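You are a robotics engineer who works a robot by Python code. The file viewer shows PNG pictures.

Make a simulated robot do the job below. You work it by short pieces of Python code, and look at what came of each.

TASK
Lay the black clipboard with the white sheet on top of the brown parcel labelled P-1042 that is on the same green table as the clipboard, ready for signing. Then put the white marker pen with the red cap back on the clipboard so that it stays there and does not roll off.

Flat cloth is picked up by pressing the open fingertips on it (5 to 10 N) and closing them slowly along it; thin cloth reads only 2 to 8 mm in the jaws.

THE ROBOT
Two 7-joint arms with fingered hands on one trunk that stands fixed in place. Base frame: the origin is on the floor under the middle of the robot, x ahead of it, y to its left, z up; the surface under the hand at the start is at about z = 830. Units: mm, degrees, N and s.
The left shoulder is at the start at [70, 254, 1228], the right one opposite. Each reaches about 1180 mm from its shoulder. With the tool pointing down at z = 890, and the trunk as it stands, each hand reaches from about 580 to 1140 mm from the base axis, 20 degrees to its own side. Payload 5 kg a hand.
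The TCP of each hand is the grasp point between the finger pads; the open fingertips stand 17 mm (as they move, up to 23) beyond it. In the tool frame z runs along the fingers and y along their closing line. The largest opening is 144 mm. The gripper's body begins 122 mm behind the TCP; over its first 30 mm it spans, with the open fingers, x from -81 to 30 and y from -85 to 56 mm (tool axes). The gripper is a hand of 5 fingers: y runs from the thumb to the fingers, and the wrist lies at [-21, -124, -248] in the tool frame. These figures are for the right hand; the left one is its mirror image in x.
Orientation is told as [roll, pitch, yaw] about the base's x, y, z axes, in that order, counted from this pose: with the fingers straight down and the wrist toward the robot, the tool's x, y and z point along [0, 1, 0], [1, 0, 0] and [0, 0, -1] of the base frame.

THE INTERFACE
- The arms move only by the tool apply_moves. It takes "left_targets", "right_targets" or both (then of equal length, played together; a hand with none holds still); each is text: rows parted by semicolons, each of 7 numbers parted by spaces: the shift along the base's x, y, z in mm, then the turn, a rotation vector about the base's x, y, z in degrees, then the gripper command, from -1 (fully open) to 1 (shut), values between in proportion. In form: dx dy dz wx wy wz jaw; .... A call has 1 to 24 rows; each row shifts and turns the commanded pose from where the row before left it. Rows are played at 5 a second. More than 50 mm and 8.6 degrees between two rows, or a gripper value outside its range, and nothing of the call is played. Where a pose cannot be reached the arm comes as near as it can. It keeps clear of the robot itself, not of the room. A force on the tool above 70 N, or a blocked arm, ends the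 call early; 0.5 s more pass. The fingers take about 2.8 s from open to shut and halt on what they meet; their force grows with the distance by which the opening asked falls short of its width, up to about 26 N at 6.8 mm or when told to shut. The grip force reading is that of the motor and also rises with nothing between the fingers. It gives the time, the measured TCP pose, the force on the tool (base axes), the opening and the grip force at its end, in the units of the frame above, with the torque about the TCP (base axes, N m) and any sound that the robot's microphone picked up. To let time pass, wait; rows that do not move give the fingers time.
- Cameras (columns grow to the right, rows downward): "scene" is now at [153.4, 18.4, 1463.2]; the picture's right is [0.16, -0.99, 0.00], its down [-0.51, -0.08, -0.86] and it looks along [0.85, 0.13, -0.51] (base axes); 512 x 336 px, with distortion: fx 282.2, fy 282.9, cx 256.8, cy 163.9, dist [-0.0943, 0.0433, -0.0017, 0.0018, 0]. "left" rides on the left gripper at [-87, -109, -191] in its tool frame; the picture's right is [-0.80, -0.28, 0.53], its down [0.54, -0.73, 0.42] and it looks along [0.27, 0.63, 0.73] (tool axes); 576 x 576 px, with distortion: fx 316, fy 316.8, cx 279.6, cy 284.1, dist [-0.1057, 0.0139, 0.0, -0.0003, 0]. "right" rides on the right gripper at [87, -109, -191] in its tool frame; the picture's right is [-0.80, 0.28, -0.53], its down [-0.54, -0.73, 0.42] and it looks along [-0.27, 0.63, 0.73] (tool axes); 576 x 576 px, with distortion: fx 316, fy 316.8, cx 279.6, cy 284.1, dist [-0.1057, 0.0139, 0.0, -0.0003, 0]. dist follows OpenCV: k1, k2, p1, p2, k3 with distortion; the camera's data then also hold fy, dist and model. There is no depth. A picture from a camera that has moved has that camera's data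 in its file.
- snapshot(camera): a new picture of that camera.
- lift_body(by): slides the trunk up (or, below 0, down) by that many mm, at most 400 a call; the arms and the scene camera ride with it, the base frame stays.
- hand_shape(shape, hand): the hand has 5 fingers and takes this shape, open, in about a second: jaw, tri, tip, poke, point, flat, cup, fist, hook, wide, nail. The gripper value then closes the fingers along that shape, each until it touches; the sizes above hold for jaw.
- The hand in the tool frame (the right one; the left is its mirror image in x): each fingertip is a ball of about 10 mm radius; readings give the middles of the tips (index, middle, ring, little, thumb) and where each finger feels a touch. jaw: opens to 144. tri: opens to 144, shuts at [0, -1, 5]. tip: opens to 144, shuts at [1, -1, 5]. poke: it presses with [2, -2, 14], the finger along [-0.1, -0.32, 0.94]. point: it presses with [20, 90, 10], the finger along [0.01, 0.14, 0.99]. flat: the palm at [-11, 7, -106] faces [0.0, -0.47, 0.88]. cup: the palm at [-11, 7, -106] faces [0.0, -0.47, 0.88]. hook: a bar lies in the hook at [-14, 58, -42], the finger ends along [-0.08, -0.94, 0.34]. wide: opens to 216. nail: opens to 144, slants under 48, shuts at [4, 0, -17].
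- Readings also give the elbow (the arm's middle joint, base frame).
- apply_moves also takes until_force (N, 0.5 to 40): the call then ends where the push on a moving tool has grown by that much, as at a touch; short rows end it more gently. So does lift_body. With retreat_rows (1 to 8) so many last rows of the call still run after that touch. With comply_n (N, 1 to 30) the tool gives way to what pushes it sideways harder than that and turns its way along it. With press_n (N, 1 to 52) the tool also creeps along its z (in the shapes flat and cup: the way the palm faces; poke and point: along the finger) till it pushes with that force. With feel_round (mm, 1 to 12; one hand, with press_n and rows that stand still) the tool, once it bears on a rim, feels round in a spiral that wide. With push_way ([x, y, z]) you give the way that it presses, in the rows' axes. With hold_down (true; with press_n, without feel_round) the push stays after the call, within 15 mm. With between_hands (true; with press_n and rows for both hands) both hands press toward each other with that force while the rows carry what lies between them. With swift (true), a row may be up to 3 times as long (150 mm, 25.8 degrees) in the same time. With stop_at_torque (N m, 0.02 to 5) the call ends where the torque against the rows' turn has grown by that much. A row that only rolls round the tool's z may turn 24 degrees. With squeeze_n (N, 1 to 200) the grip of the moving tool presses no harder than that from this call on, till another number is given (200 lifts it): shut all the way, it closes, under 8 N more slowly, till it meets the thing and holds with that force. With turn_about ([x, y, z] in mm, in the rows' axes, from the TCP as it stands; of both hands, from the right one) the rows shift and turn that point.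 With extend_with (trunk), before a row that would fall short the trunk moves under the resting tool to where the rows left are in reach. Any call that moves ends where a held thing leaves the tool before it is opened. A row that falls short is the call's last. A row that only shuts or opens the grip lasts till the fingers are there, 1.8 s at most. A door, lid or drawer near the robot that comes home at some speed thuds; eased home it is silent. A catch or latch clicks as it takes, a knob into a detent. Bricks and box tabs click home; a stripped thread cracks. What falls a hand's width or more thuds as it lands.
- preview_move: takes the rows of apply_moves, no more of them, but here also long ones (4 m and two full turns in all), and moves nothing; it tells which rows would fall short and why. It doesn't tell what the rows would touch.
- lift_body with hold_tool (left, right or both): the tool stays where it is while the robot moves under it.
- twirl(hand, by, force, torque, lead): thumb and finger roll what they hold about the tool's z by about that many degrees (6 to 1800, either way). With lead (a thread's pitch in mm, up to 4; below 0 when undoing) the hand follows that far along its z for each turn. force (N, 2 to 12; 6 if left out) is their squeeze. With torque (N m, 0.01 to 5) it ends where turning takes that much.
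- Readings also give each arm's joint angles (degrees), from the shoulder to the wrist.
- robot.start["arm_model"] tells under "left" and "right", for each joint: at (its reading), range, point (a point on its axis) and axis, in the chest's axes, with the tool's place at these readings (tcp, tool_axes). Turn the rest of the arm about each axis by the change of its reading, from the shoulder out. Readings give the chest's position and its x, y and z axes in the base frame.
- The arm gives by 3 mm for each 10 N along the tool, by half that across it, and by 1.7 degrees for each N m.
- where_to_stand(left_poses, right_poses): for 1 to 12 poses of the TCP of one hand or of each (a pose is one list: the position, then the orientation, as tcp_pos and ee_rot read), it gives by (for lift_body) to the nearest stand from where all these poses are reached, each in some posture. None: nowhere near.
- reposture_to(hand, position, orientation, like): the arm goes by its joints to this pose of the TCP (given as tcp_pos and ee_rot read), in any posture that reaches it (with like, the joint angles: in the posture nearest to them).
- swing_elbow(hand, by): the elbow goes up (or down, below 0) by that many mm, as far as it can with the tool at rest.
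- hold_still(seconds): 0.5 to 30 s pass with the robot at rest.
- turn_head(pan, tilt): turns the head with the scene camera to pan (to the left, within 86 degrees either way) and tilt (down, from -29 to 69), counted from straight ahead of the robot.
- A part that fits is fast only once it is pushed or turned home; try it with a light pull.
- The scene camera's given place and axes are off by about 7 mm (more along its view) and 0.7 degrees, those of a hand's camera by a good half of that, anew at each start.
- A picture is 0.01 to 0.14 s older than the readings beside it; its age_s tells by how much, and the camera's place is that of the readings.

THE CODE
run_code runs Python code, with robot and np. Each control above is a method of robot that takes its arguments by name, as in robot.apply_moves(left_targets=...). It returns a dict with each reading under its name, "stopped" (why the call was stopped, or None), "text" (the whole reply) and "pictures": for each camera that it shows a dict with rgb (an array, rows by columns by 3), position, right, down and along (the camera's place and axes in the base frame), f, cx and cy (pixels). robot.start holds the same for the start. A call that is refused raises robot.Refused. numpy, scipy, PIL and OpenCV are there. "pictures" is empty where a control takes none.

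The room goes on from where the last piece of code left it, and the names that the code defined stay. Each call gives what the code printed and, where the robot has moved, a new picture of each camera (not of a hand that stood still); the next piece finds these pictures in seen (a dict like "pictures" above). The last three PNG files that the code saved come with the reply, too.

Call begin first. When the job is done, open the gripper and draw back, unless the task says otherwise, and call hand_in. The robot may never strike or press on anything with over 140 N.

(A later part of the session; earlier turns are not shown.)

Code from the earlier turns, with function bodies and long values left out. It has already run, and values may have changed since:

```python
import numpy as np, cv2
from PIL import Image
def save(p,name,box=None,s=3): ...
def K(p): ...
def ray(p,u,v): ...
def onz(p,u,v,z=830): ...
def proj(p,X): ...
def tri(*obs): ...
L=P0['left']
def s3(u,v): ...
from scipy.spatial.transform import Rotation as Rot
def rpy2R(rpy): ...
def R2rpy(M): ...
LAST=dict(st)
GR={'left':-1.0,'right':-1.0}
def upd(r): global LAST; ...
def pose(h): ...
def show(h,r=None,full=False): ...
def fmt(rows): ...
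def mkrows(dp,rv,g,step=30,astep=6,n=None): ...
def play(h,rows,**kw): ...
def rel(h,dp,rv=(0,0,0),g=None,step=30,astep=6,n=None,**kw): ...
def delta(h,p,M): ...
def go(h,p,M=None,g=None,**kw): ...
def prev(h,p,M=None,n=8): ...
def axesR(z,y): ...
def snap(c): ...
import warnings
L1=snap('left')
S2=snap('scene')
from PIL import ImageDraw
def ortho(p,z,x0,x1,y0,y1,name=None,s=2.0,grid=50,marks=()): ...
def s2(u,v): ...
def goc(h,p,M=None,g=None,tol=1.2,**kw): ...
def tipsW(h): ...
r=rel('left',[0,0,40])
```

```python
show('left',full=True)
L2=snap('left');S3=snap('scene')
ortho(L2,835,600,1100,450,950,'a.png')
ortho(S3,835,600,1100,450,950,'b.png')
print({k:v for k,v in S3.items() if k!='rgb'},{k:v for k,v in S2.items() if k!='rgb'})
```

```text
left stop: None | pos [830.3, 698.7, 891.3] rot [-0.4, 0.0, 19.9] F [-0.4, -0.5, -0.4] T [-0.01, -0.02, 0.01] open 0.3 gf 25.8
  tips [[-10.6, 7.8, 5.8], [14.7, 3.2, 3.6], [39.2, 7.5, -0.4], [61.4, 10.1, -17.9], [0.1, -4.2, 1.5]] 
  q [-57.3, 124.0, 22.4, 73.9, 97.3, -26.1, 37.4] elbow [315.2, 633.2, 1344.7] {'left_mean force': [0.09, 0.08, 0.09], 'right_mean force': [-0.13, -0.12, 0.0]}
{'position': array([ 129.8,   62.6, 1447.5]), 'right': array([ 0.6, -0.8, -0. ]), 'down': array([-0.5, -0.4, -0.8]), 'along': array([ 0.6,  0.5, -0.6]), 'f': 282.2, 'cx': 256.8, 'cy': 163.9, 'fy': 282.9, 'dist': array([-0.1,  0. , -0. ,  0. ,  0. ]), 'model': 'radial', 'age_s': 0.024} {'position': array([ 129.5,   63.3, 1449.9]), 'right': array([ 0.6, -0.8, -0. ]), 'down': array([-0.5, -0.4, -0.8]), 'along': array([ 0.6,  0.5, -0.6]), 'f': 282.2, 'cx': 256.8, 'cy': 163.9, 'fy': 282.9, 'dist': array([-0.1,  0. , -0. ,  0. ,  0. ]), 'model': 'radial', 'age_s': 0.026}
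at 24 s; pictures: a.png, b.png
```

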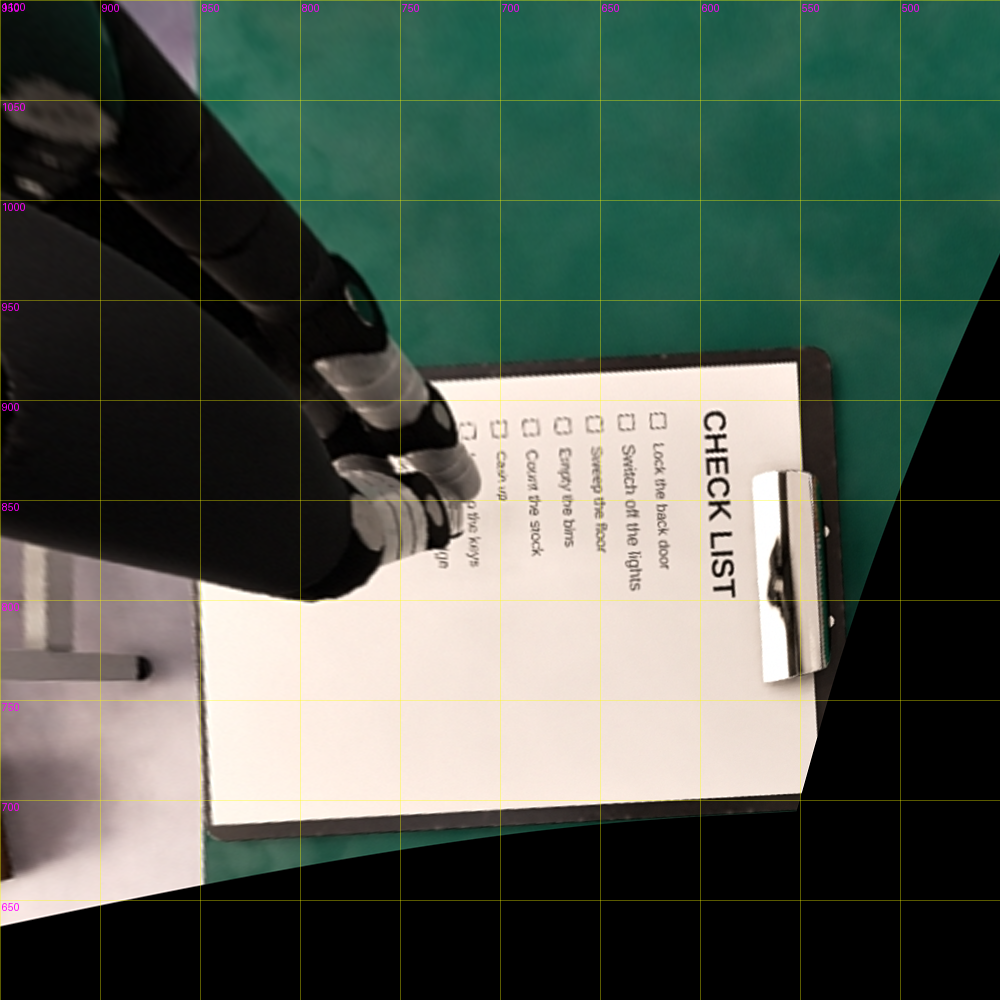

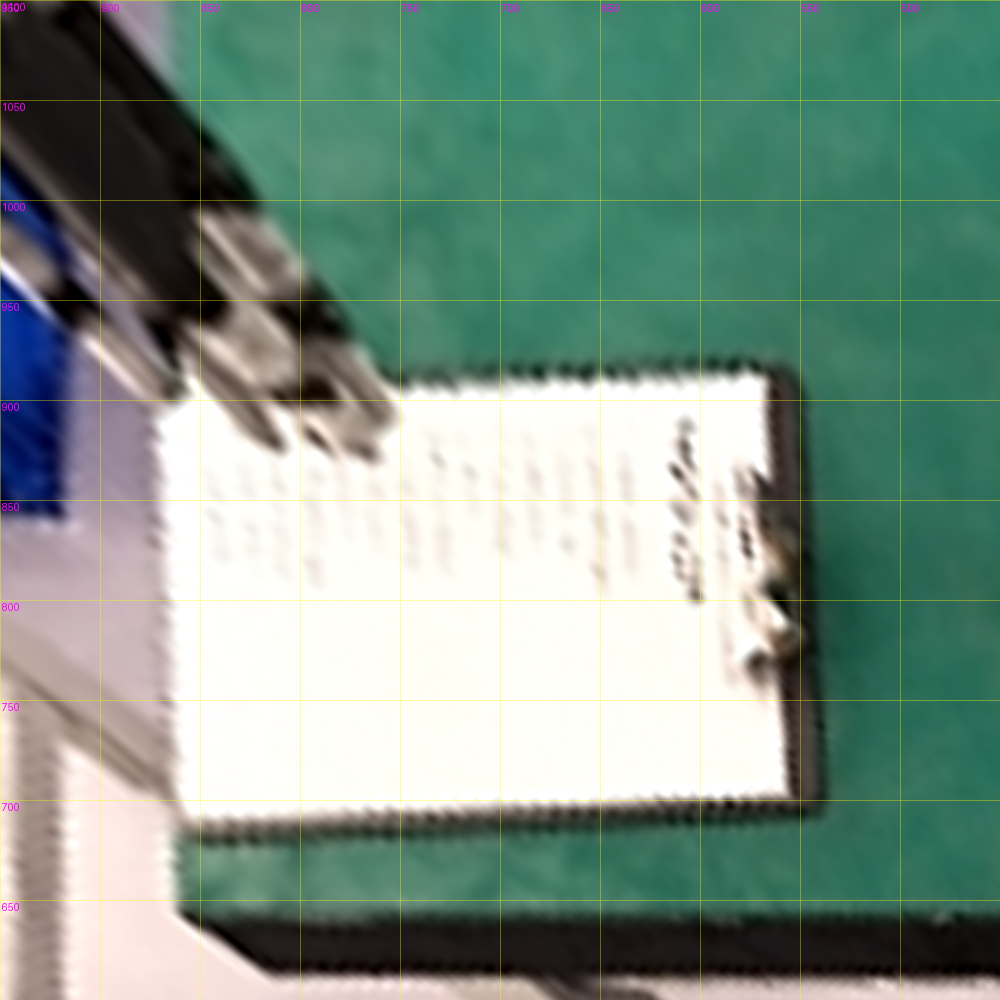

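```python
AM=robot.start['arm_model']
def fk(h,q):
    m=AM[h];Rr=np.eye(3);t=np.zeros(3);pts=[]
    for i in range(7):
        a=np.array(m['axis'][i]);p=np.array(m['point'][i]);pts.append(Rr@p+t)
        Ri=Rot.from_rotvec(a/np.linalg.norm(a)*np.radians(q[i]-m['at'][i])).as_matrix()
        t=Rr@(p-Ri@p)+t;Rr=Rr@Ri
    C=np.array(LAST['chest axes']).T;c=np.array(LAST['chest position'])
    return C@(Rr@np.array(m['tcp'])+t)+c, C@Rr@np.array(m['tool_axes']).T, np.array(pts)@C.T+c
p,M,pts=fk('left',LAST['left_joint angles']);print(p,R2rpy(M),pts)
from scipy.optimize import least_squares
def ik(h,p,M,q0,w=0.05,dz=0):
    lo,hi=np.array(AM[h]['range']).T
    def f(q):
        a,B,_=fk(h,q);return np.r_[a+[0,0,dz]-p,4*Rot.from_matrix(B@M.T).as_rotvec(degrees=True),w*(q-q0)]
    s=least_squares(f,np.clip(q0,lo+4,hi-4),bounds=(lo+3,hi-3));return s.x,np.linalg.norm(s.fun[:6])
TU=axesR([1,0,0],[0,0,-1])
rng=np.random.default_rng(0);lo,hi=np.array(AM['left']['range']).T
for nm,p,M in [('down',[803,691,850],rpy2R([0,0,0])),('down2',[720,420,850],rpy2R([0,0,60])),('pinch',[620,420,835],TU),('place',[1000,40,985],Rot.from_euler('z',13,degrees=True).as_matrix()@TU)]:
    print(nm)
    for k in range(10):
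        q,e=ik('left',np.array(p),M,rng.uniform(lo,hi)*0.7,w=0.01)
        if e<2: print('  ',q,fk('left',q)[2][3])
```

```text
[826.8 696.  895.5] [-0.5 -0.3 19.9] [[  71.2  171.7 1223.3]
 [  71.3  253.8 1223.4]
 [ 137.3  370.2 1265.8]
 [ 318.5  634.3 1343.2]
 [ 446.7  667.8 1290.1]
 [ 700.8  675.2 1143. ]
 [ 732.3  686.2 1099.2]]
down
   [112.9  20.1 144.   71.6 -91.3 -39.6 -97.7] [ 480.8  433.9 1365.1]
   [ 89.    3.6 105.2  71.6 -55.4 -69.3 -87. ] [ 535.9  317.4 1205.5]
   [  34.3   49.6   -5.6   71.6 -127.4   71.3  169. ] [272.1 608.2 990.2]
   [  40.9   24.4   29.6   71.6 -161.    87.8  146.1] [368.5 463.  926.5]
   [ 57.8   7.8  59.8  71.6 -14.  -89.  -58.8] [469.2 347.8 993. ]
   [ 35.   38.3  10.7  71.6  38.6 -80.1 -19.8] [307.5 549.  945.3]
down2
   [  38.4   45.2  -36.4  108.1   20.3 -112.    86.4] [307.5 570.9 970.6]
   [  58.    55.6  -64.7  108.1   36.7 -103.6  102.5] [ 325.7  621.8 1081.7]
   [  25.9   12.6   -1.3  108.1  159.7  112.  -133.5] [302.3 354.7 827.5]
   [  28.2   -7.1   14.7  108.1  -40.  -101.2   27.3] [321.  204.7 829. ]
   [  89.5   57.2 -105.2  108.1   50.7  -90.7  116. ] [ 353.5  628.6 1211.5]
   [  26.3    3.9    5.6  108.1  150.5  108.1 -142.5] [308.7 289.4 820.1]
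pinch
   [ -19.3   60.5   -9.   132.9    8.1  -51.8 -124.3] [ 26.2 658.5 990.1]
   [  0.3 -20.   37.2 132.9  18.7 -80.2 138.8] [101.  113.7 776.4]
   [ 97.2 -20.  142.8 132.9 -13.  -86.8  40.5] [ 518.3  113.7 1251.2]
   [  0.3 -20.   37.1 132.9  18.7 -80.2 138.9] [101.  113.7 776.4]
   [ -18.9   25.6    9.9  132.9 -160.3   61.3   11.9] [-32.3 461.7 815.5]
   [ -15.1   10.6   17.   132.9 -158.6   67.2   -5.3] [-16.5 350.4 772.5]
   [  0.3 -20.   37.1 132.9  18.7 -80.2 138.9] [101.  113.7 776.4]
   [ -19.6   29.2    8.3  132.9 -161.    60.    16.1] [-32.3 486.7 829.3]
place
   [  83.5   13.1  -94.4   74.6 -148.2   73.7   87. ] [ 531.7  325.3 1167.6]
   [  42.8  -18.3  -13.3   74.6  -31.4  -73.9 -150.8] [396.2  99.  922.1]
   [ 46.8  -7.9 -28.   74.6 161.   79.1  40.4] [428.7 173.4 930.1]
   [  69.    11.3  -71.3   74.6   15.9  -80.  -107.5] [ 509.7  312.6 1066.6]
   [  68.1   11.   -69.7   74.6   14.8  -80.2 -108.5] [ 507.7  310.3 1060.2]
at 24 s; pictures: none, as the robot has not moved
```

```python
r=go('left',[800,690,1000],[0,0,0],g=-0.6); show('left')
q,e=ik('left',np.array([800,690,1000]),rpy2R([0,0,0]),np.array([25,65,0,80,60,-75,0.]),w=0.02);print(q,e,fk('left',q)[2][3])
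r=upd(robot.reposture_to(hand='left',position=[800,690,1000],orientation=[0,0,0],like=list(map(float,q))))
show('left',full=True)
L3=snap('left');ortho(L3,835,600,1100,450,950,'a.png')
```

```text
left stop: None | pos [801.2, 691.1, 998.4] rot [0.4, -0.4, 0.1] F [-0.1, -0.5, 0.3] T [-0.01, 0.03, -0.05] open 116.3 gf 0.0
[ 46.6  54.8 -10.8  74.6  56.2 -82.   -6.6] 0.005853849326856854 [ 293.3  633.6 1059.6]
left stop: None | pos [799.6, 690.5, 1000.1] rot [0.0, 0.2, -0.1] F [0.3, 0.1, 0.0] T [0.03, 0.01, 0.0] open 116.4 gf 0.0
  tips [[-9.0, 67.3, 5.4], [16.5, 68.5, 5.9], [38.9, 68.1, 0.0], [58.5, 63.5, -18.6], [0.3, -68.9, 3.7]] 
  q [46.0, 56.0, -11.0, 76.1, 57.2, -82.1, -5.6] elbow [287.4, 637.2, 1064.6] {'left_mean force': [0.09, 0.08, 0.09], 'right_mean force': [-0.13, -0.12, 0.0]}
at 32 s; pictures: scene, left, a.png
```

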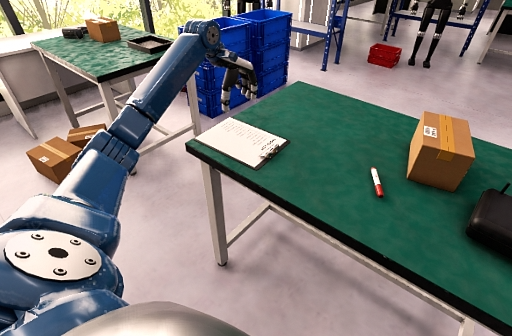

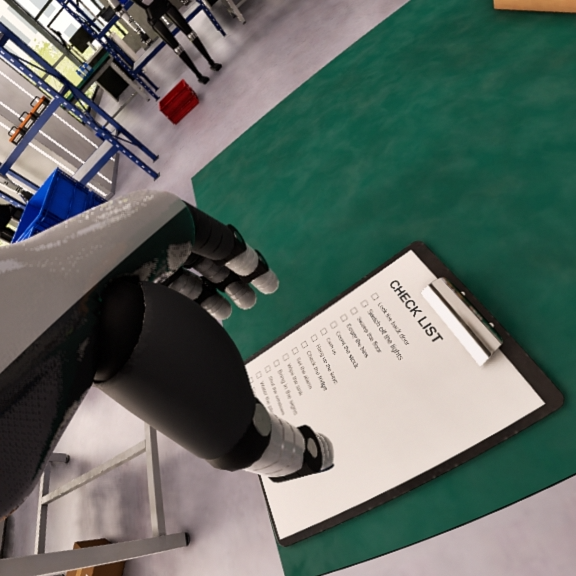

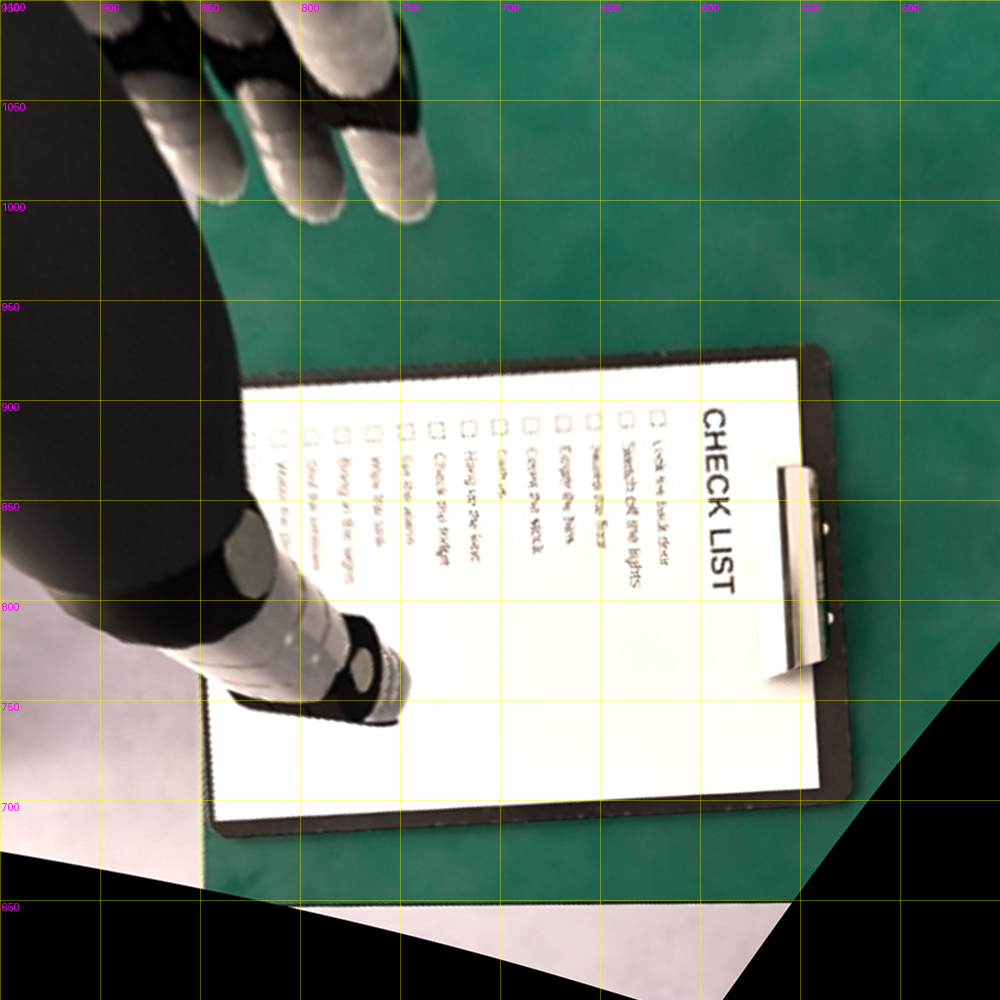

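```python
r=goc('left',[805,690,868],[0,0,-15]); 
r=rel('left',[0,0,0],Rot.from_euler('z',-15,degrees=True).apply([0,-0.8,0]),n=1);show('left');print(tipsW('left'))
r=rel('left',[0,0,-25],step=3,until_force=3); show('left')
r=rel('left',[0,0,0],n=5,press_n=8); show('left',full=True)
r=rel('left',[0,-50,0],step=7,press_n=8); show('left',full=True)
L4=snap('left');ortho(L4,835,600,1100,400,900,'a.png')
```

```text
left stop: None | pos [805.1, 689.7, 867.5] rot [-0.2, -1.1, -15.1] F [0.1, 0.5, -0.2] T [-0.01, 0.0, 0.0] open 116.4 gf 0.1
[[867.8 663.4 863.4]
 [875.6 687.7 862.9]
 [881.  709.5 868.7]
 [881.3 729.8 887.1]
 [738.7 707.9 862.5]]
left stop: stopped in row 8 (left hand): the force on the tool changed by as much as was asked; the commanded pose now lies on the row's line, as far along as the tool got | pos [804.6, 689.2, 851.6] rot [-0.2, -1.0, -15.1] F [0.3, 1.6, 0.4] T [0.02, -0.01, -0.02] open 116.7 gf 0.1
left stop: None | pos [805.9, 690.1, 849.2] rot [-0.1, -0.6, -15.0] F [-0.7, -0.3, 6.6] T [0.04, 0.08, 0.02] open 114.5 gf 0.1
  tips [[-9.0, 67.3, 5.4], [14.4, 67.8, 5.2], [38.9, 68.1, 0.0], [58.5, 63.5, -18.6], [-0.7, -70.4, 3.9]] 
  q [37.6, 51.8, -9.5, 66.2, 65.6, -71.5, -29.0] elbow [278.0, 621.4, 1013.1] {'left_mean force': [0.11, -0.21, 6.05], 'right_mean force': [-0.03, -0.25, 0.11], 'left_touch': [None, [13.3, 68.6, 17.1], None, None, [-5.5, -77.6, 15.3]]}
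left stop: None | pos [805.0, 640.9, 850.2] rot [0.1, -0.5, -15.3] F [1.3, 1.0, 6.6] T [0.11, 0.32, -0.07] open 115.0 gf 0.5
  tips [[-9.6, 66.5, 6.2], [14.4, 66.8, 3.4], [38.9, 68.1, 0.0], [58.5, 63.5, -18.6], [3.2, -68.0, 3.8]] 
  q [34.8, 51.2, -9.9, 73.7, 63.5, -71.5, -22.5] elbow [267.3, 615.2, 999.2] {'left_mean force': [0.11, -0.21, 6.05], 'right_mean force': [-0.03, -0.25, 0.11], 'left_touch': [None, [9.8, 66.6, 16.8], None, None, [-2.4, -76.5, 16.2]]}
at 41 s; pictures: scene, left, a.png
```

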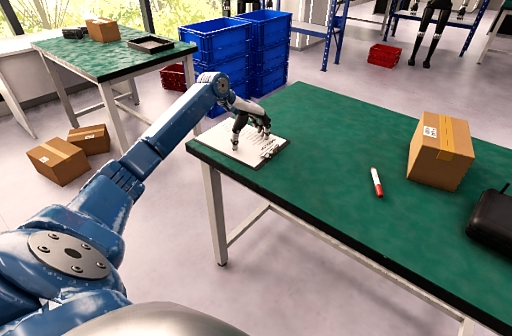

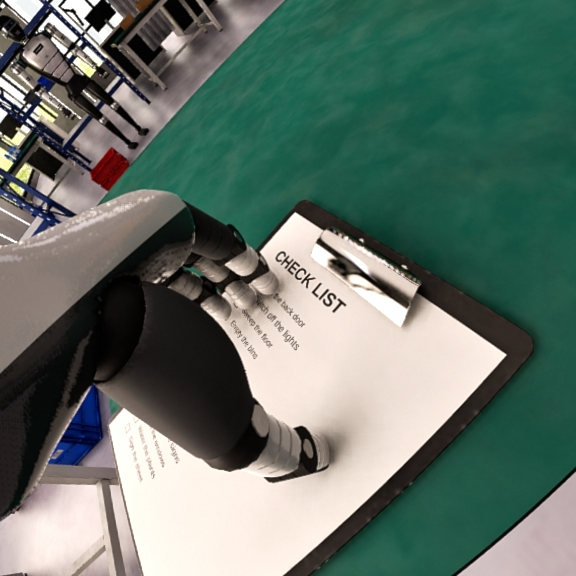

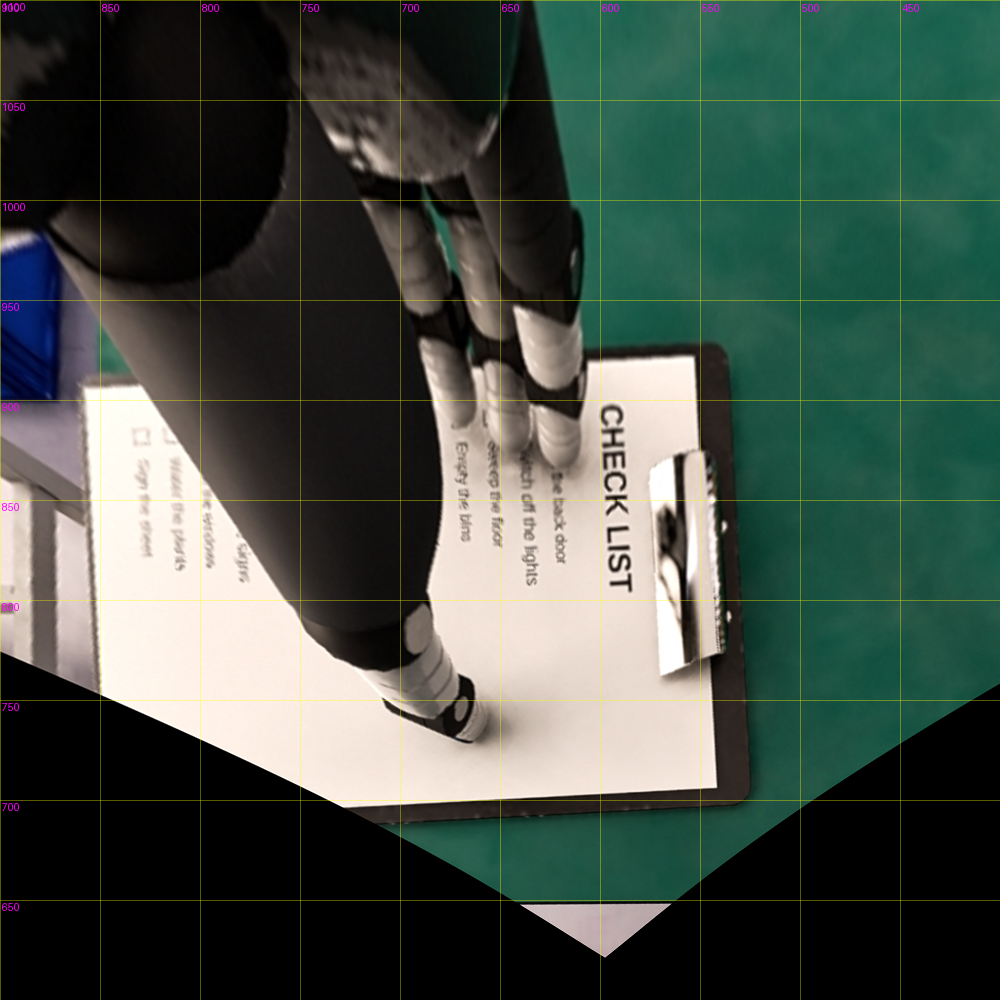

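```python
r=rel('left',[0,0,50])
r=goc('left',[835,600,900],[0,0,3]); show('left')
L5=snap('left');save(L5,'a.png',(250,150,576,450),4)
save(L4,'b.png',(280,190,480,370),5)
ortho(L5,835,680,960,480,680,'c.png',s=4,grid=20)
```

```text
left stop: None | pos [833.7, 601.2, 900.2] rot [-0.1, 0.2, 2.4] F [0.0, -0.2, 0.2] T [-0.03, 0.01, 0.0] open 116.6 gf 0.0
at 45 s; pictures: scene, left, a.png, b.png, c.png
```

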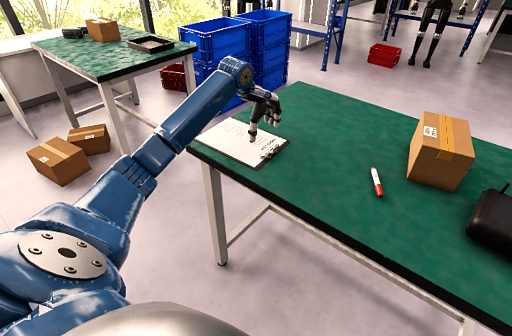

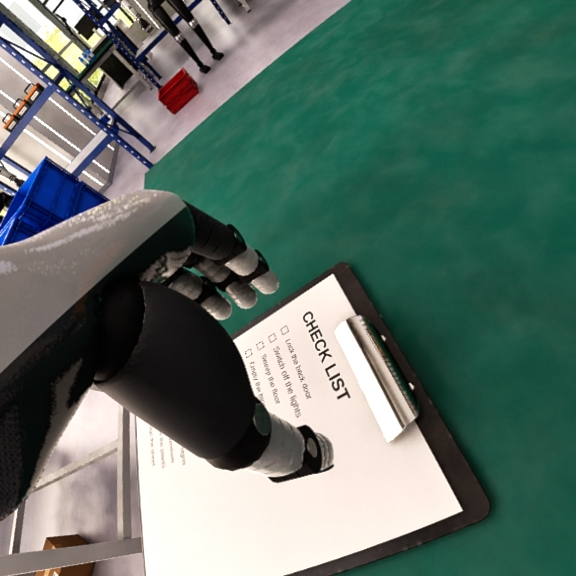

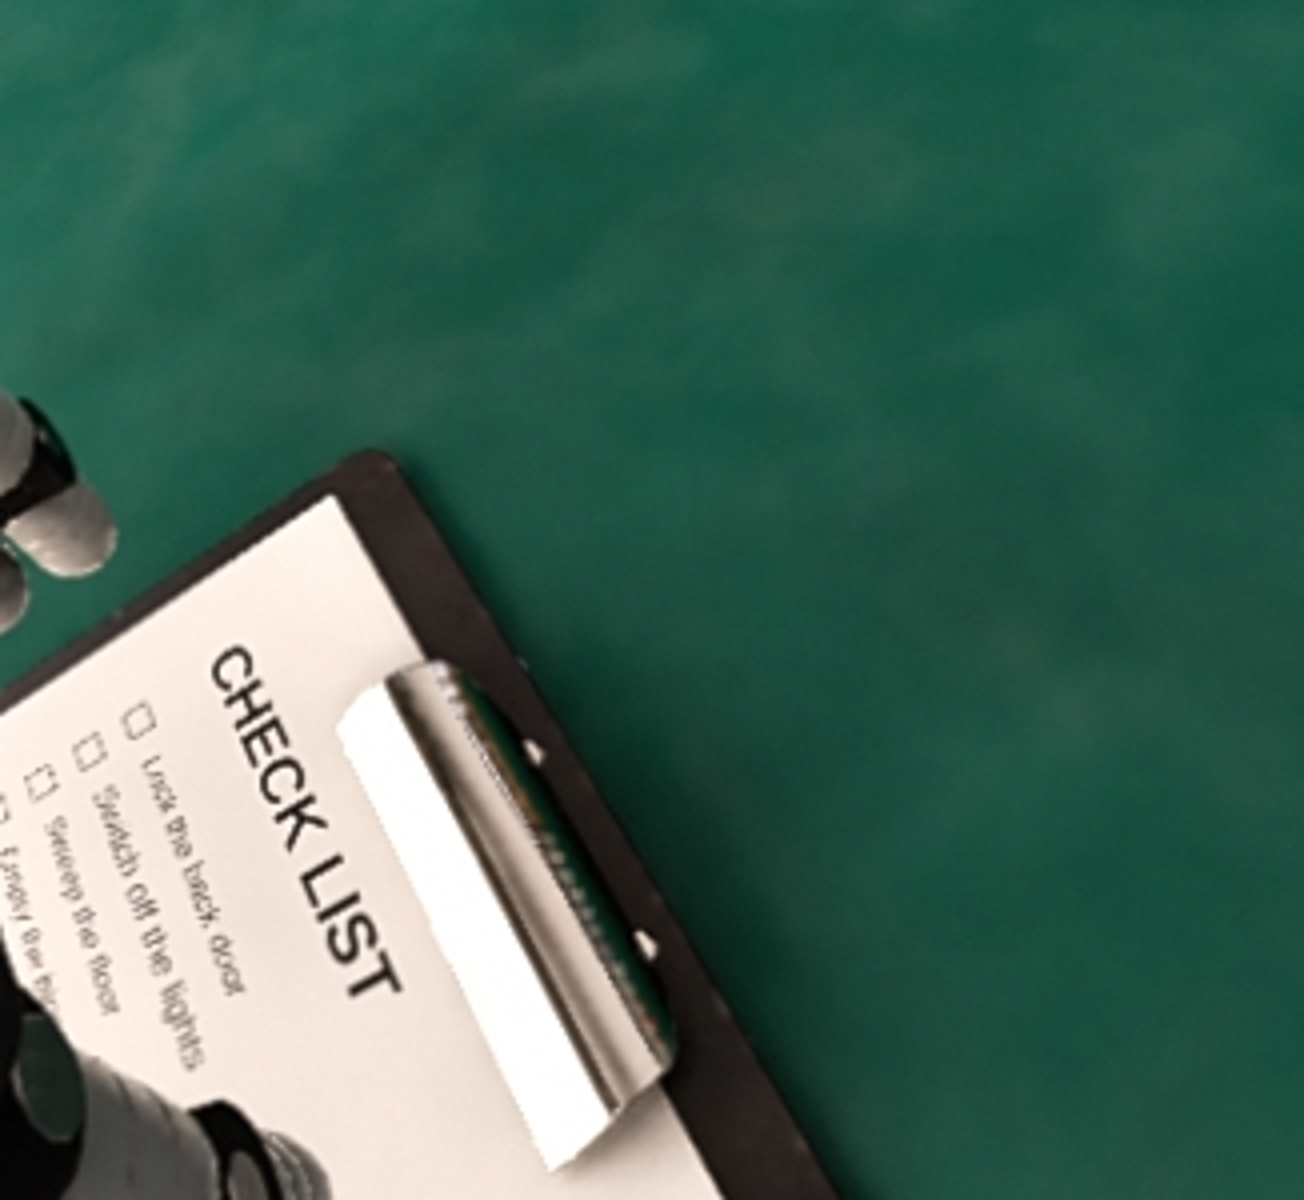

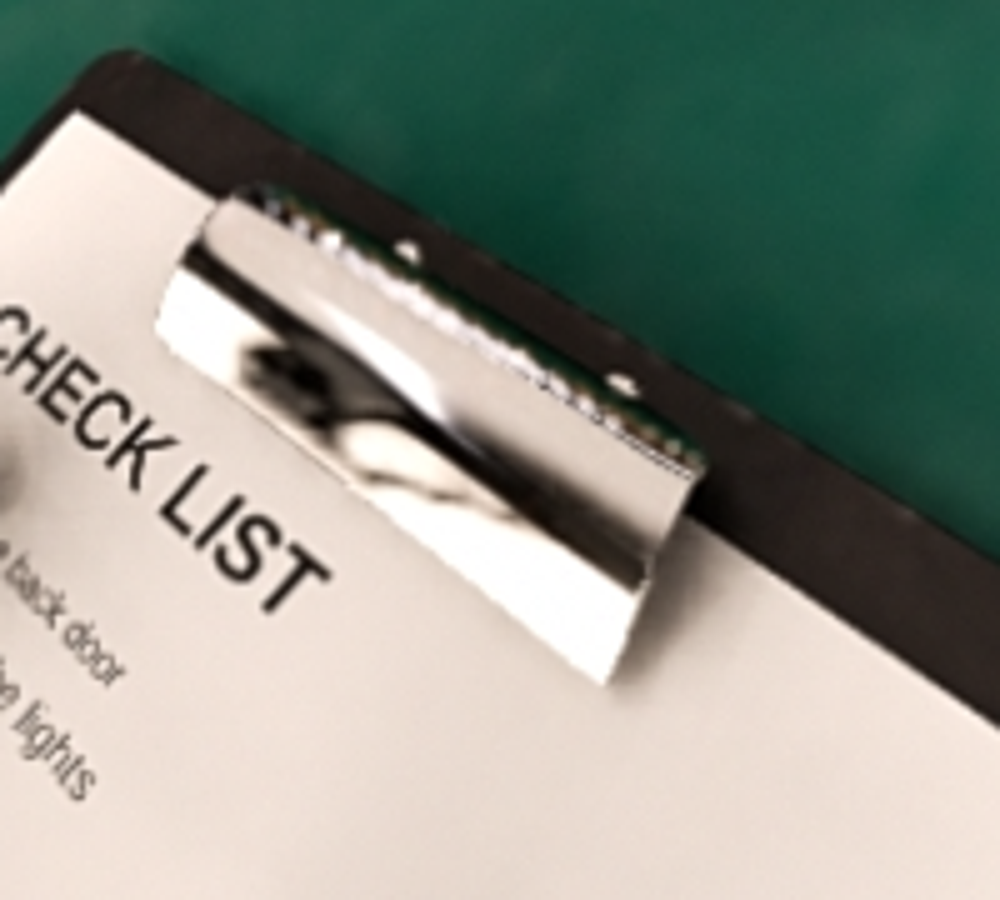

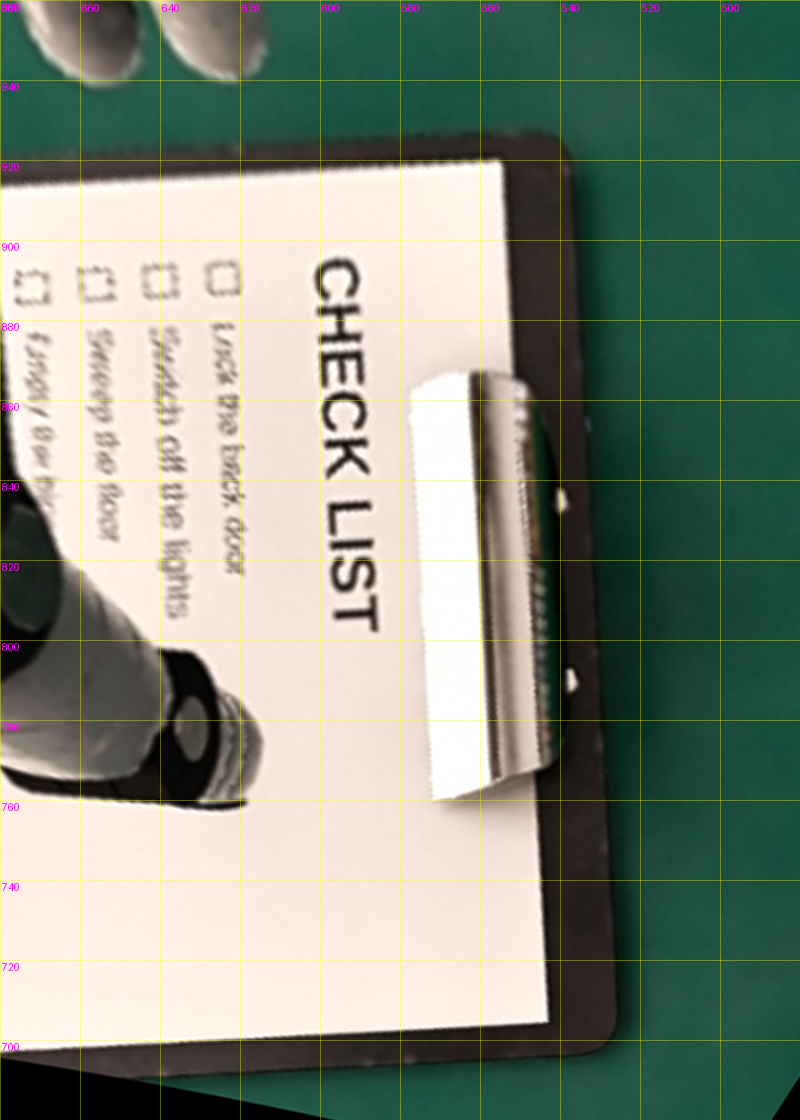

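```python
r=upd(robot.hand_shape(shape='poke',hand='left'));show('left',full=True)
for y in [600,565,550]:
    r=goc('left',[812,y,885],[0,0,3])
    r=rel('left',[0,0,-42],step=2.5,until_force=2.5); print(y,tipsW('left')[0],LAST['left_tcp_pos'],LAST['left_contact_force'],r.get('left_touch'),bool(r['stopped']))
    r=go('left',np.r_[pose('left')[0][:2],885])
```

```text
left stop: None | pos [833.4, 601.4, 900.7] rot [0.0, 0.1, 2.4] F [-0.9, 0.2, 0.6] T [0.02, 0.0, 0.03] open 0.0 gf 0.0
  tips [[-2.7, 7.0, 6.6], [13.1, -5.3, -63.9], [36.0, -10.6, -73.6], [54.7, -11.6, -80.8], [-13.6, -1.6, -55.1]] 
  q [39.5, 48.9, -13.5, 81.0, 48.2, -76.1, 4.2] elbow [296.7, 600.9, 1002.9] {'left_mean force': [0.11, -0.21, 6.05], 'right_mean force': [-0.03, -0.25, 0.11], 'left_touch': [None, [9.8, 66.6, 16.8], None, None, [-2.4, -76.5, 16.2]]}
600 [810.9 595.9 846.3] [810.6, 599.1, 849.9] [0.6, 0.6, -0.1] None True
565 [810.4 559.8 860.8] [811.8, 563.5, 864.6] [0.9, -0.3, 0.0] None True
550 [812.4 545.3 859.6] [810.6, 548.3, 864.2] [-0.1, -1.1, 2.1] [[-7.0, 4.6, 16.8], None, None, None, None] True
at 64 s; pictures: scene, left
```

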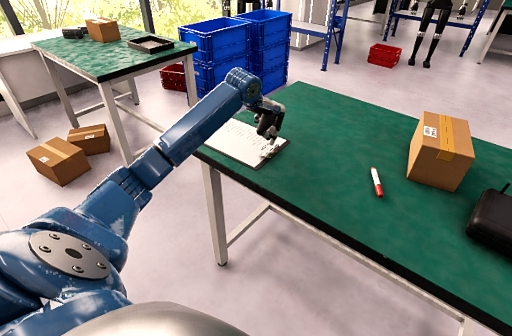

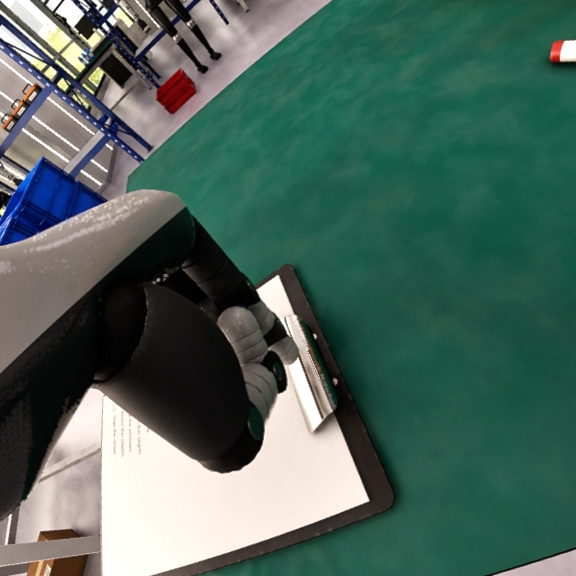

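```python
r=go('left',[811,556,905],[0,0,3])
r=upd(robot.hand_shape(shape='tip',hand='left'));GR['left']=-1;show('left',full=True)
r=rel('left',[0,0,0],g=-0.78,n=4);show('left',full=True)
r=goc('left',[811,556,875],[0,0,3]);show('left');print(tipsW('left'))
prev('left',[830,480,852],[0,0,90],n=15)
L6=snap('left');save(L6,'a.png',(150,200,450,500),4)
```

```text
left stop: None | pos [814.3, 554.1, 905.9] rot [-0.1, 0.1, 3.3] F [-0.5, 1.2, 1.3] T [-0.02, 0.01, 0.02] open 132.6 gf 0.1
  tips [[0.5, 77.5, 4.7], [12.8, -4.7, -67.1], [34.5, -9.6, -78.5], [51.9, -11.3, -88.0], [-0.9, -76.8, 3.7]] 
  q [36.3, 48.9, -13.2, 89.2, 46.0, -79.0, 11.3] elbow [282.7, 603.4, 993.8] {'left_mean force': [0.11, -0.21, 6.05], 'right_mean force': [-0.03, -0.25, 0.11], 'left_touch': [[-7.0, 4.6, 16.8], None, None, None, None]}
left stop: None | pos [814.3, 554.2, 905.9] rot [-0.1, 0.1, 3.3] F [0.8, -0.7, 0.1] T [0.0, 0.01, 0.0] open 128.1 gf 0.0
  tips [[-0.4, 73.7, 5.9], [12.8, -4.7, -67.1], [34.5, -9.6, -78.5], [52.0, -11.9, -88.0], [0.6, -75.0, 3.7]] 
  q [36.3, 48.9, -13.2, 89.2, 46.0, -79.0, 11.3] elbow [282.7, 603.4, 993.8] {'left_mean force': [-0.03, -0.03, 0.03], 'right_mean force': [0.01, 0.02, 0.18], 'left_touch': [[-7.0, 4.6, 16.8], None, None, None, None]}
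left stop: None | pos [811.0, 555.9, 874.4] rot [0.1, -0.2, 2.8] F [-0.5, 0.7, 0.6] T [-0.04, 0.0, -0.04] open 128.1 gf 0.1
[[884.7 559.1 868.8]
 [805.5 568.3 941.5]
 [799.5 589.7 952.9]
 [796.3 607.1 962.4]
 [736.1 552.8 870.4]]
every row is in reach
left fingertips at the last pose, as now bent (base frame): [[831.0, 554.0, 845.0], [818.0, 475.0, 918.0], [796.0, 470.0, 930.0], [780.0, 468.0, 940.0], [831.0, 405.0, 847.0]]
at 68 s; pictures: scene, left, a.png
```

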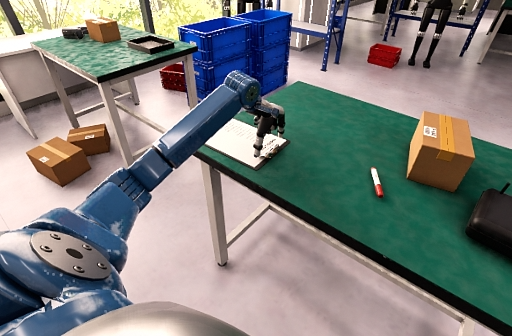

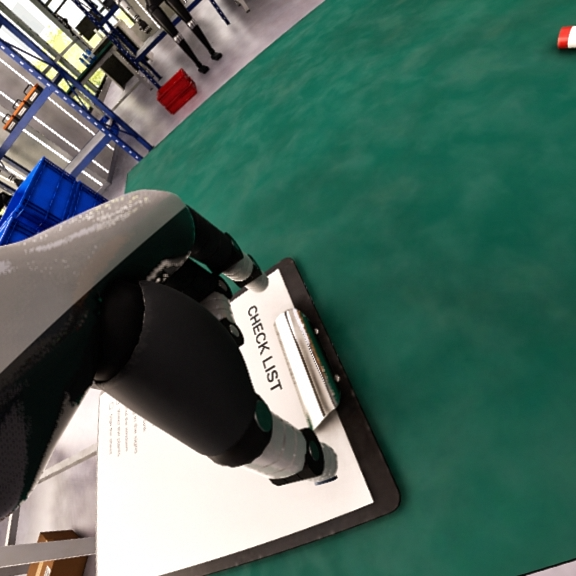

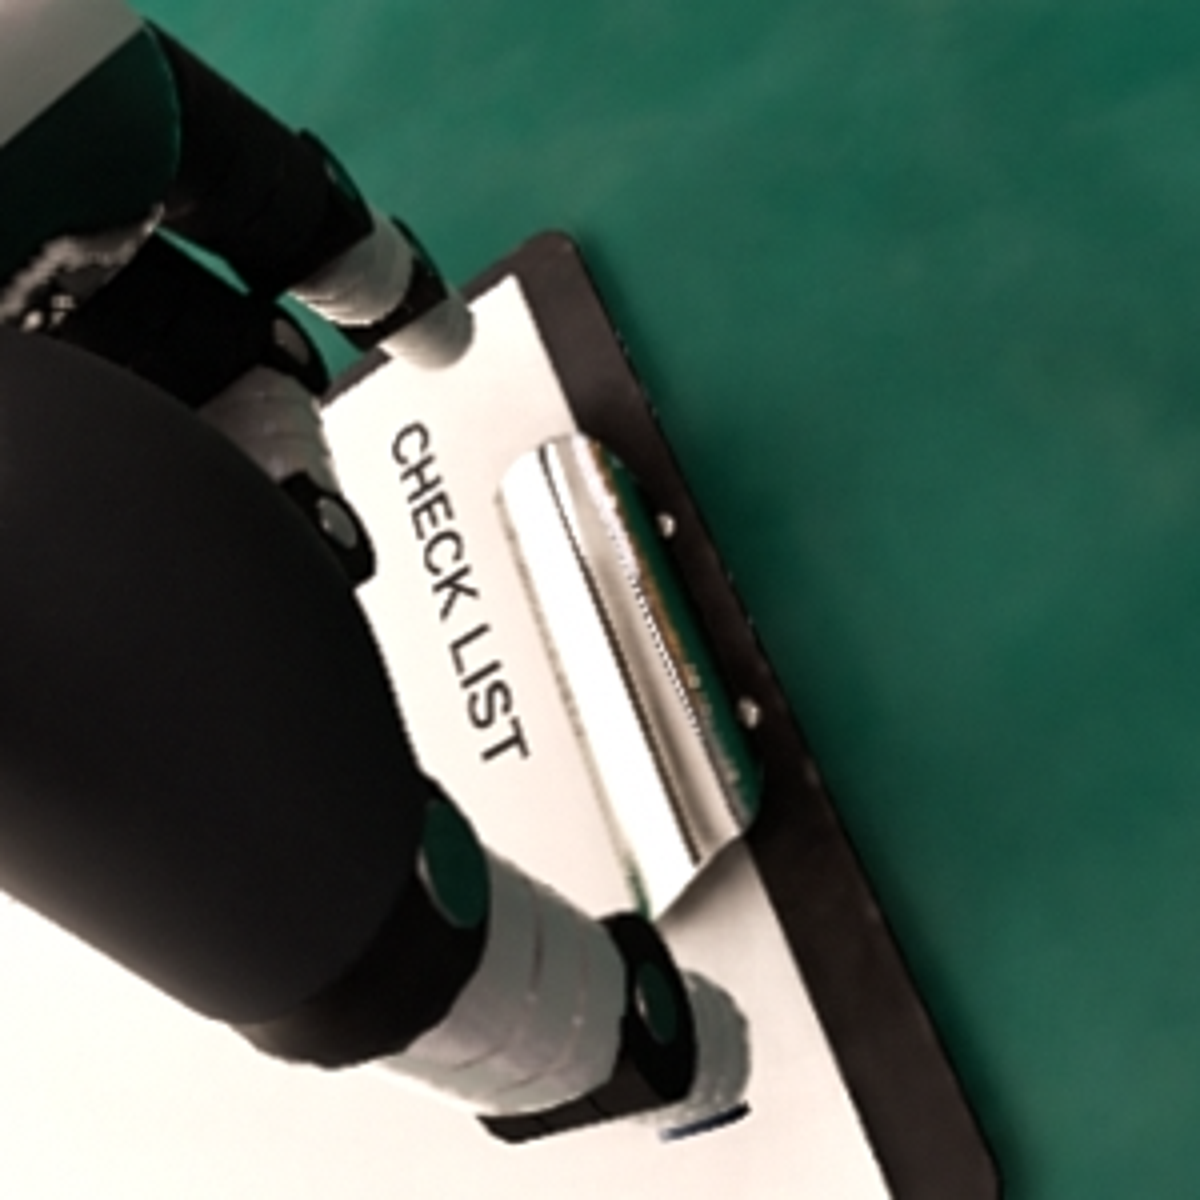

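```python
def show(h,r=None,full=False):
    r=r or LAST
    print(h,'stop:',r.get('stopped'),'| pos',r[h+'_tcp_pos'],'rot',r[h+'_ee_rot'],'F',r[h+'_contact_force'],'T',r[h+'_ft_torque'],'open',r[h+'_opening'],'gf',r[h+'_finger_force'])
    if full: print('  tips',r[h+'_fingertips'],'\n  q',r[h+'_joint angles'],'elbow',r[h+'_elbow'],{k:v for k,v in r.items() if k.startswith(h) and ('touch' in k or 'mean' in k) or 'sound' in k})
def upd(r):
    global LAST
    LAST=dict(r)
    for k,v in r.items():
        if 'sound' in k or 'heard' in k: print('SOUND',k,v)
    return r
r=rel('left',[0,0,0],[0,-0.5,0],n=1)
r=rel('left',[0,0,-30],step=2.5,until_force=2.5); show('left',full=True)
rows=[[0,0,0,0,0,0,g] for g in np.linspace(-0.7,-0.3,5)]+[[0,0,0,0,0,0,1]]*4
r=play('left',rows,squeeze_n=14); show('left',full=True);print(tipsW('left'))
L6=snap('left');save(L6,'a.png',(150,200,450,500),4)
```

```text
left stop: stopped in row 12 (left hand): the force on the tool changed by as much as was asked; the commanded pose now lies on the row's line, as far along as the tool got | pos [811.2, 555.3, 849.5] rot [0.5, -0.4, 3.3] F [0.2, -0.2, 0.6] T [0.0, 0.06, -0.02] open 128.7 gf 0.0
  tips [[-0.4, 73.7, 5.9], [12.8, -4.7, -67.1], [34.5, -9.6, -78.5], [52.0, -11.9, -88.0], [0.6, -75.0, 3.7]] 
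  q [31.5, 48.1, -13.1, 88.5, 44.2, -73.5, 11.0] elbow [266.8, 599.8, 970.9] {'left_touch': [None, None, None, None, [-0.4, -75.5, 15.5]]}
left stop: None | pos [811.3, 557.6, 851.1] rot [0.4, -0.1, 3.4] F [1.6, 0.2, 5.5] T [-0.06, 0.31, -0.02] open 108.1 gf 14.4
  tips [[0.1, 58.0, 6.9], [11.9, -3.0, -83.5], [36.1, -5.9, -93.0], [52.5, -7.8, -99.5], [0.4, -59.5, 5.2]] 
  q [31.9, 48.2, -13.2, 88.2, 44.4, -73.9, 10.8] elbow [266.8, 599.6, 972.8] {'left_mean force': [0.83, 0.13, 4.59], 'left_touch': [[-2.1, 55.4, 11.0], None, None, None, [-3.0, -60.4, 12.9]]}
[[869.2 561.2 844.3]
 [807.5 568.7 934.7]
 [803.1 592.6 944.3]
 [800.3 608.8 951. ]
 [751.9 554.5 845.8]]
at 75 s; pictures: scene, left, a.png
```

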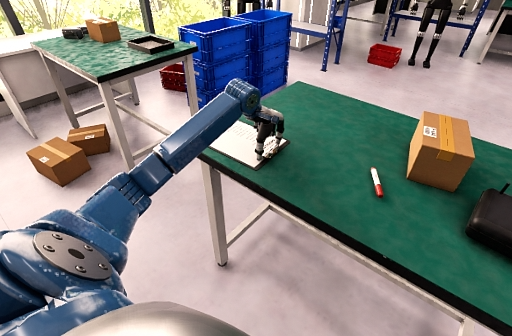

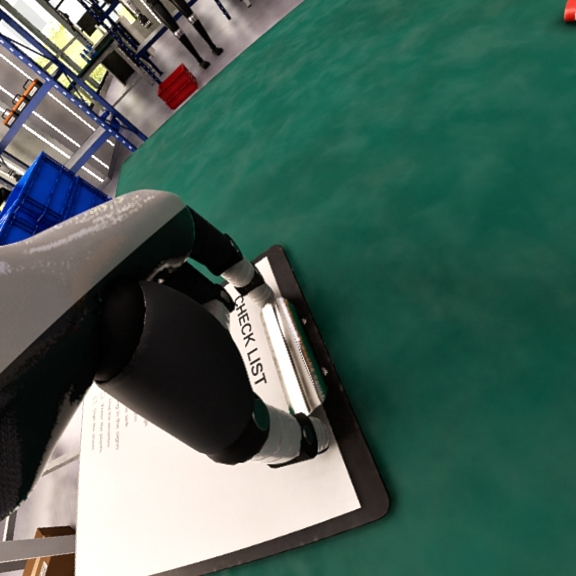

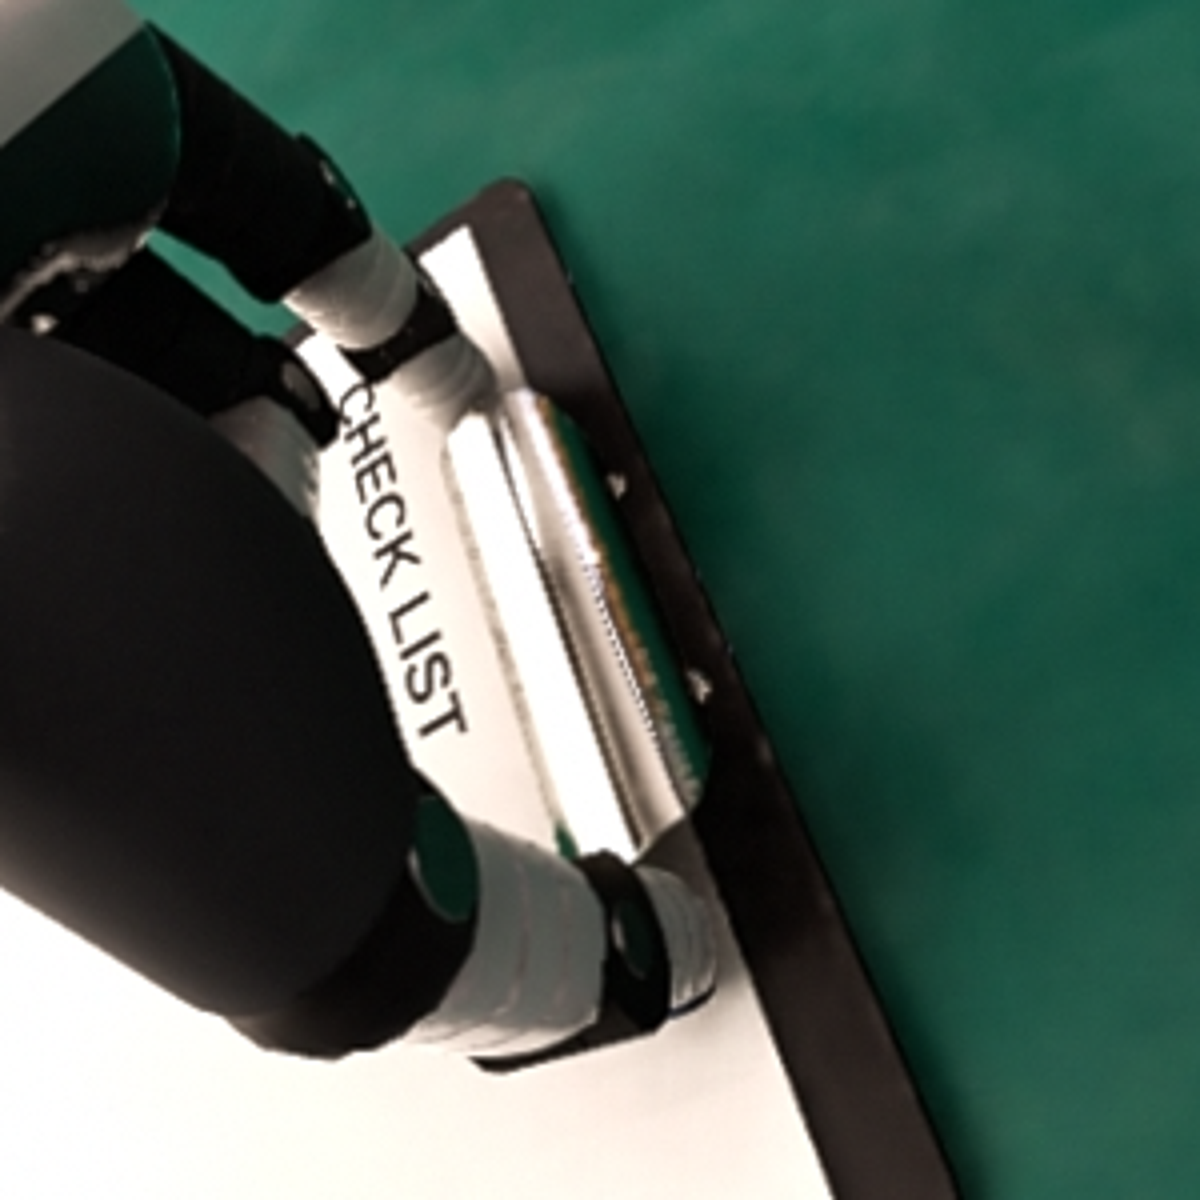

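```python
r=rel('left',[0,0,1.5],n=2);r=rel('left',[0,0,0],n=3);show('left',full=True)
r=rel('left',[0,-40,0],step=5);show('left',full=True)
r=rel('left',[35,-40,0],[0,0,20],step=5,astep=2);show('left',full=True)
L7=snap('left');ortho(L7,835,600,1100,350,850,'a.png')
```

```text
left stop: None | pos [810.9, 557.5, 851.1] rot [0.4, -0.1, 3.4] F [1.7, 1.1, 2.9] T [0.0, 0.3, 0.03] open 106.9 gf 13.9
  tips [[0.1, 58.0, 6.9], [11.9, -3.0, -83.5], [36.1, -5.9, -93.0], [52.5, -7.8, -99.5], [0.3, -58.4, 6.2]] 
  q [31.8, 48.2, -13.2, 88.4, 44.4, -74.0, 10.9] elbow [266.8, 599.6, 972.8] {'left_mean force': [1.96, 1.08, 2.55], 'left_touch': [[-1.6, 53.7, 8.9], None, None, None, [-3.4, -57.6, 10.1]]}
left stop: None | pos [812.0, 515.9, 850.7] rot [0.3, -0.2, 2.9] F [-0.8, 1.6, 2.6] T [0.03, 0.34, -0.22] open 105.0 gf 14.0
  tips [[-0.5, 57.4, 6.5], [11.9, -3.0, -83.5], [36.1, -5.9, -93.0], [52.5, -7.8, -99.5], [1.3, -59.6, 5.8]] 
  q [32.0, 46.4, -14.6, 91.5, 42.1, -75.5, 13.9] elbow [274.8, 586.9, 962.7] {'left_touch': [[-0.6, 53.2, 9.5], None, None, None, [-1.2, -56.9, 10.1]]}
left stop: None | pos [847.3, 474.7, 851.3] rot [0.2, -0.5, 23.0] F [-0.3, 0.8, 0.6] T [-0.13, 0.23, -0.06] open 94.7 gf 14.2
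  tips [[0.5, 57.1, 6.5], [11.9, -3.0, -83.5], [36.1, -5.9, -93.0], [52.5, -7.8, -99.5], [-1.5, -58.6, 4.4]] 
  q [37.1, 38.2, -18.8, 90.5, 23.6, -84.3, 35.4] elbow [327.0, 533.8, 946.3] {'left_touch': [[-0.5, 52.0, 8.6], None, None, None, [-2.4, -55.3, 8.1]]}
at 81 s; pictures: scene, left, a.png
```

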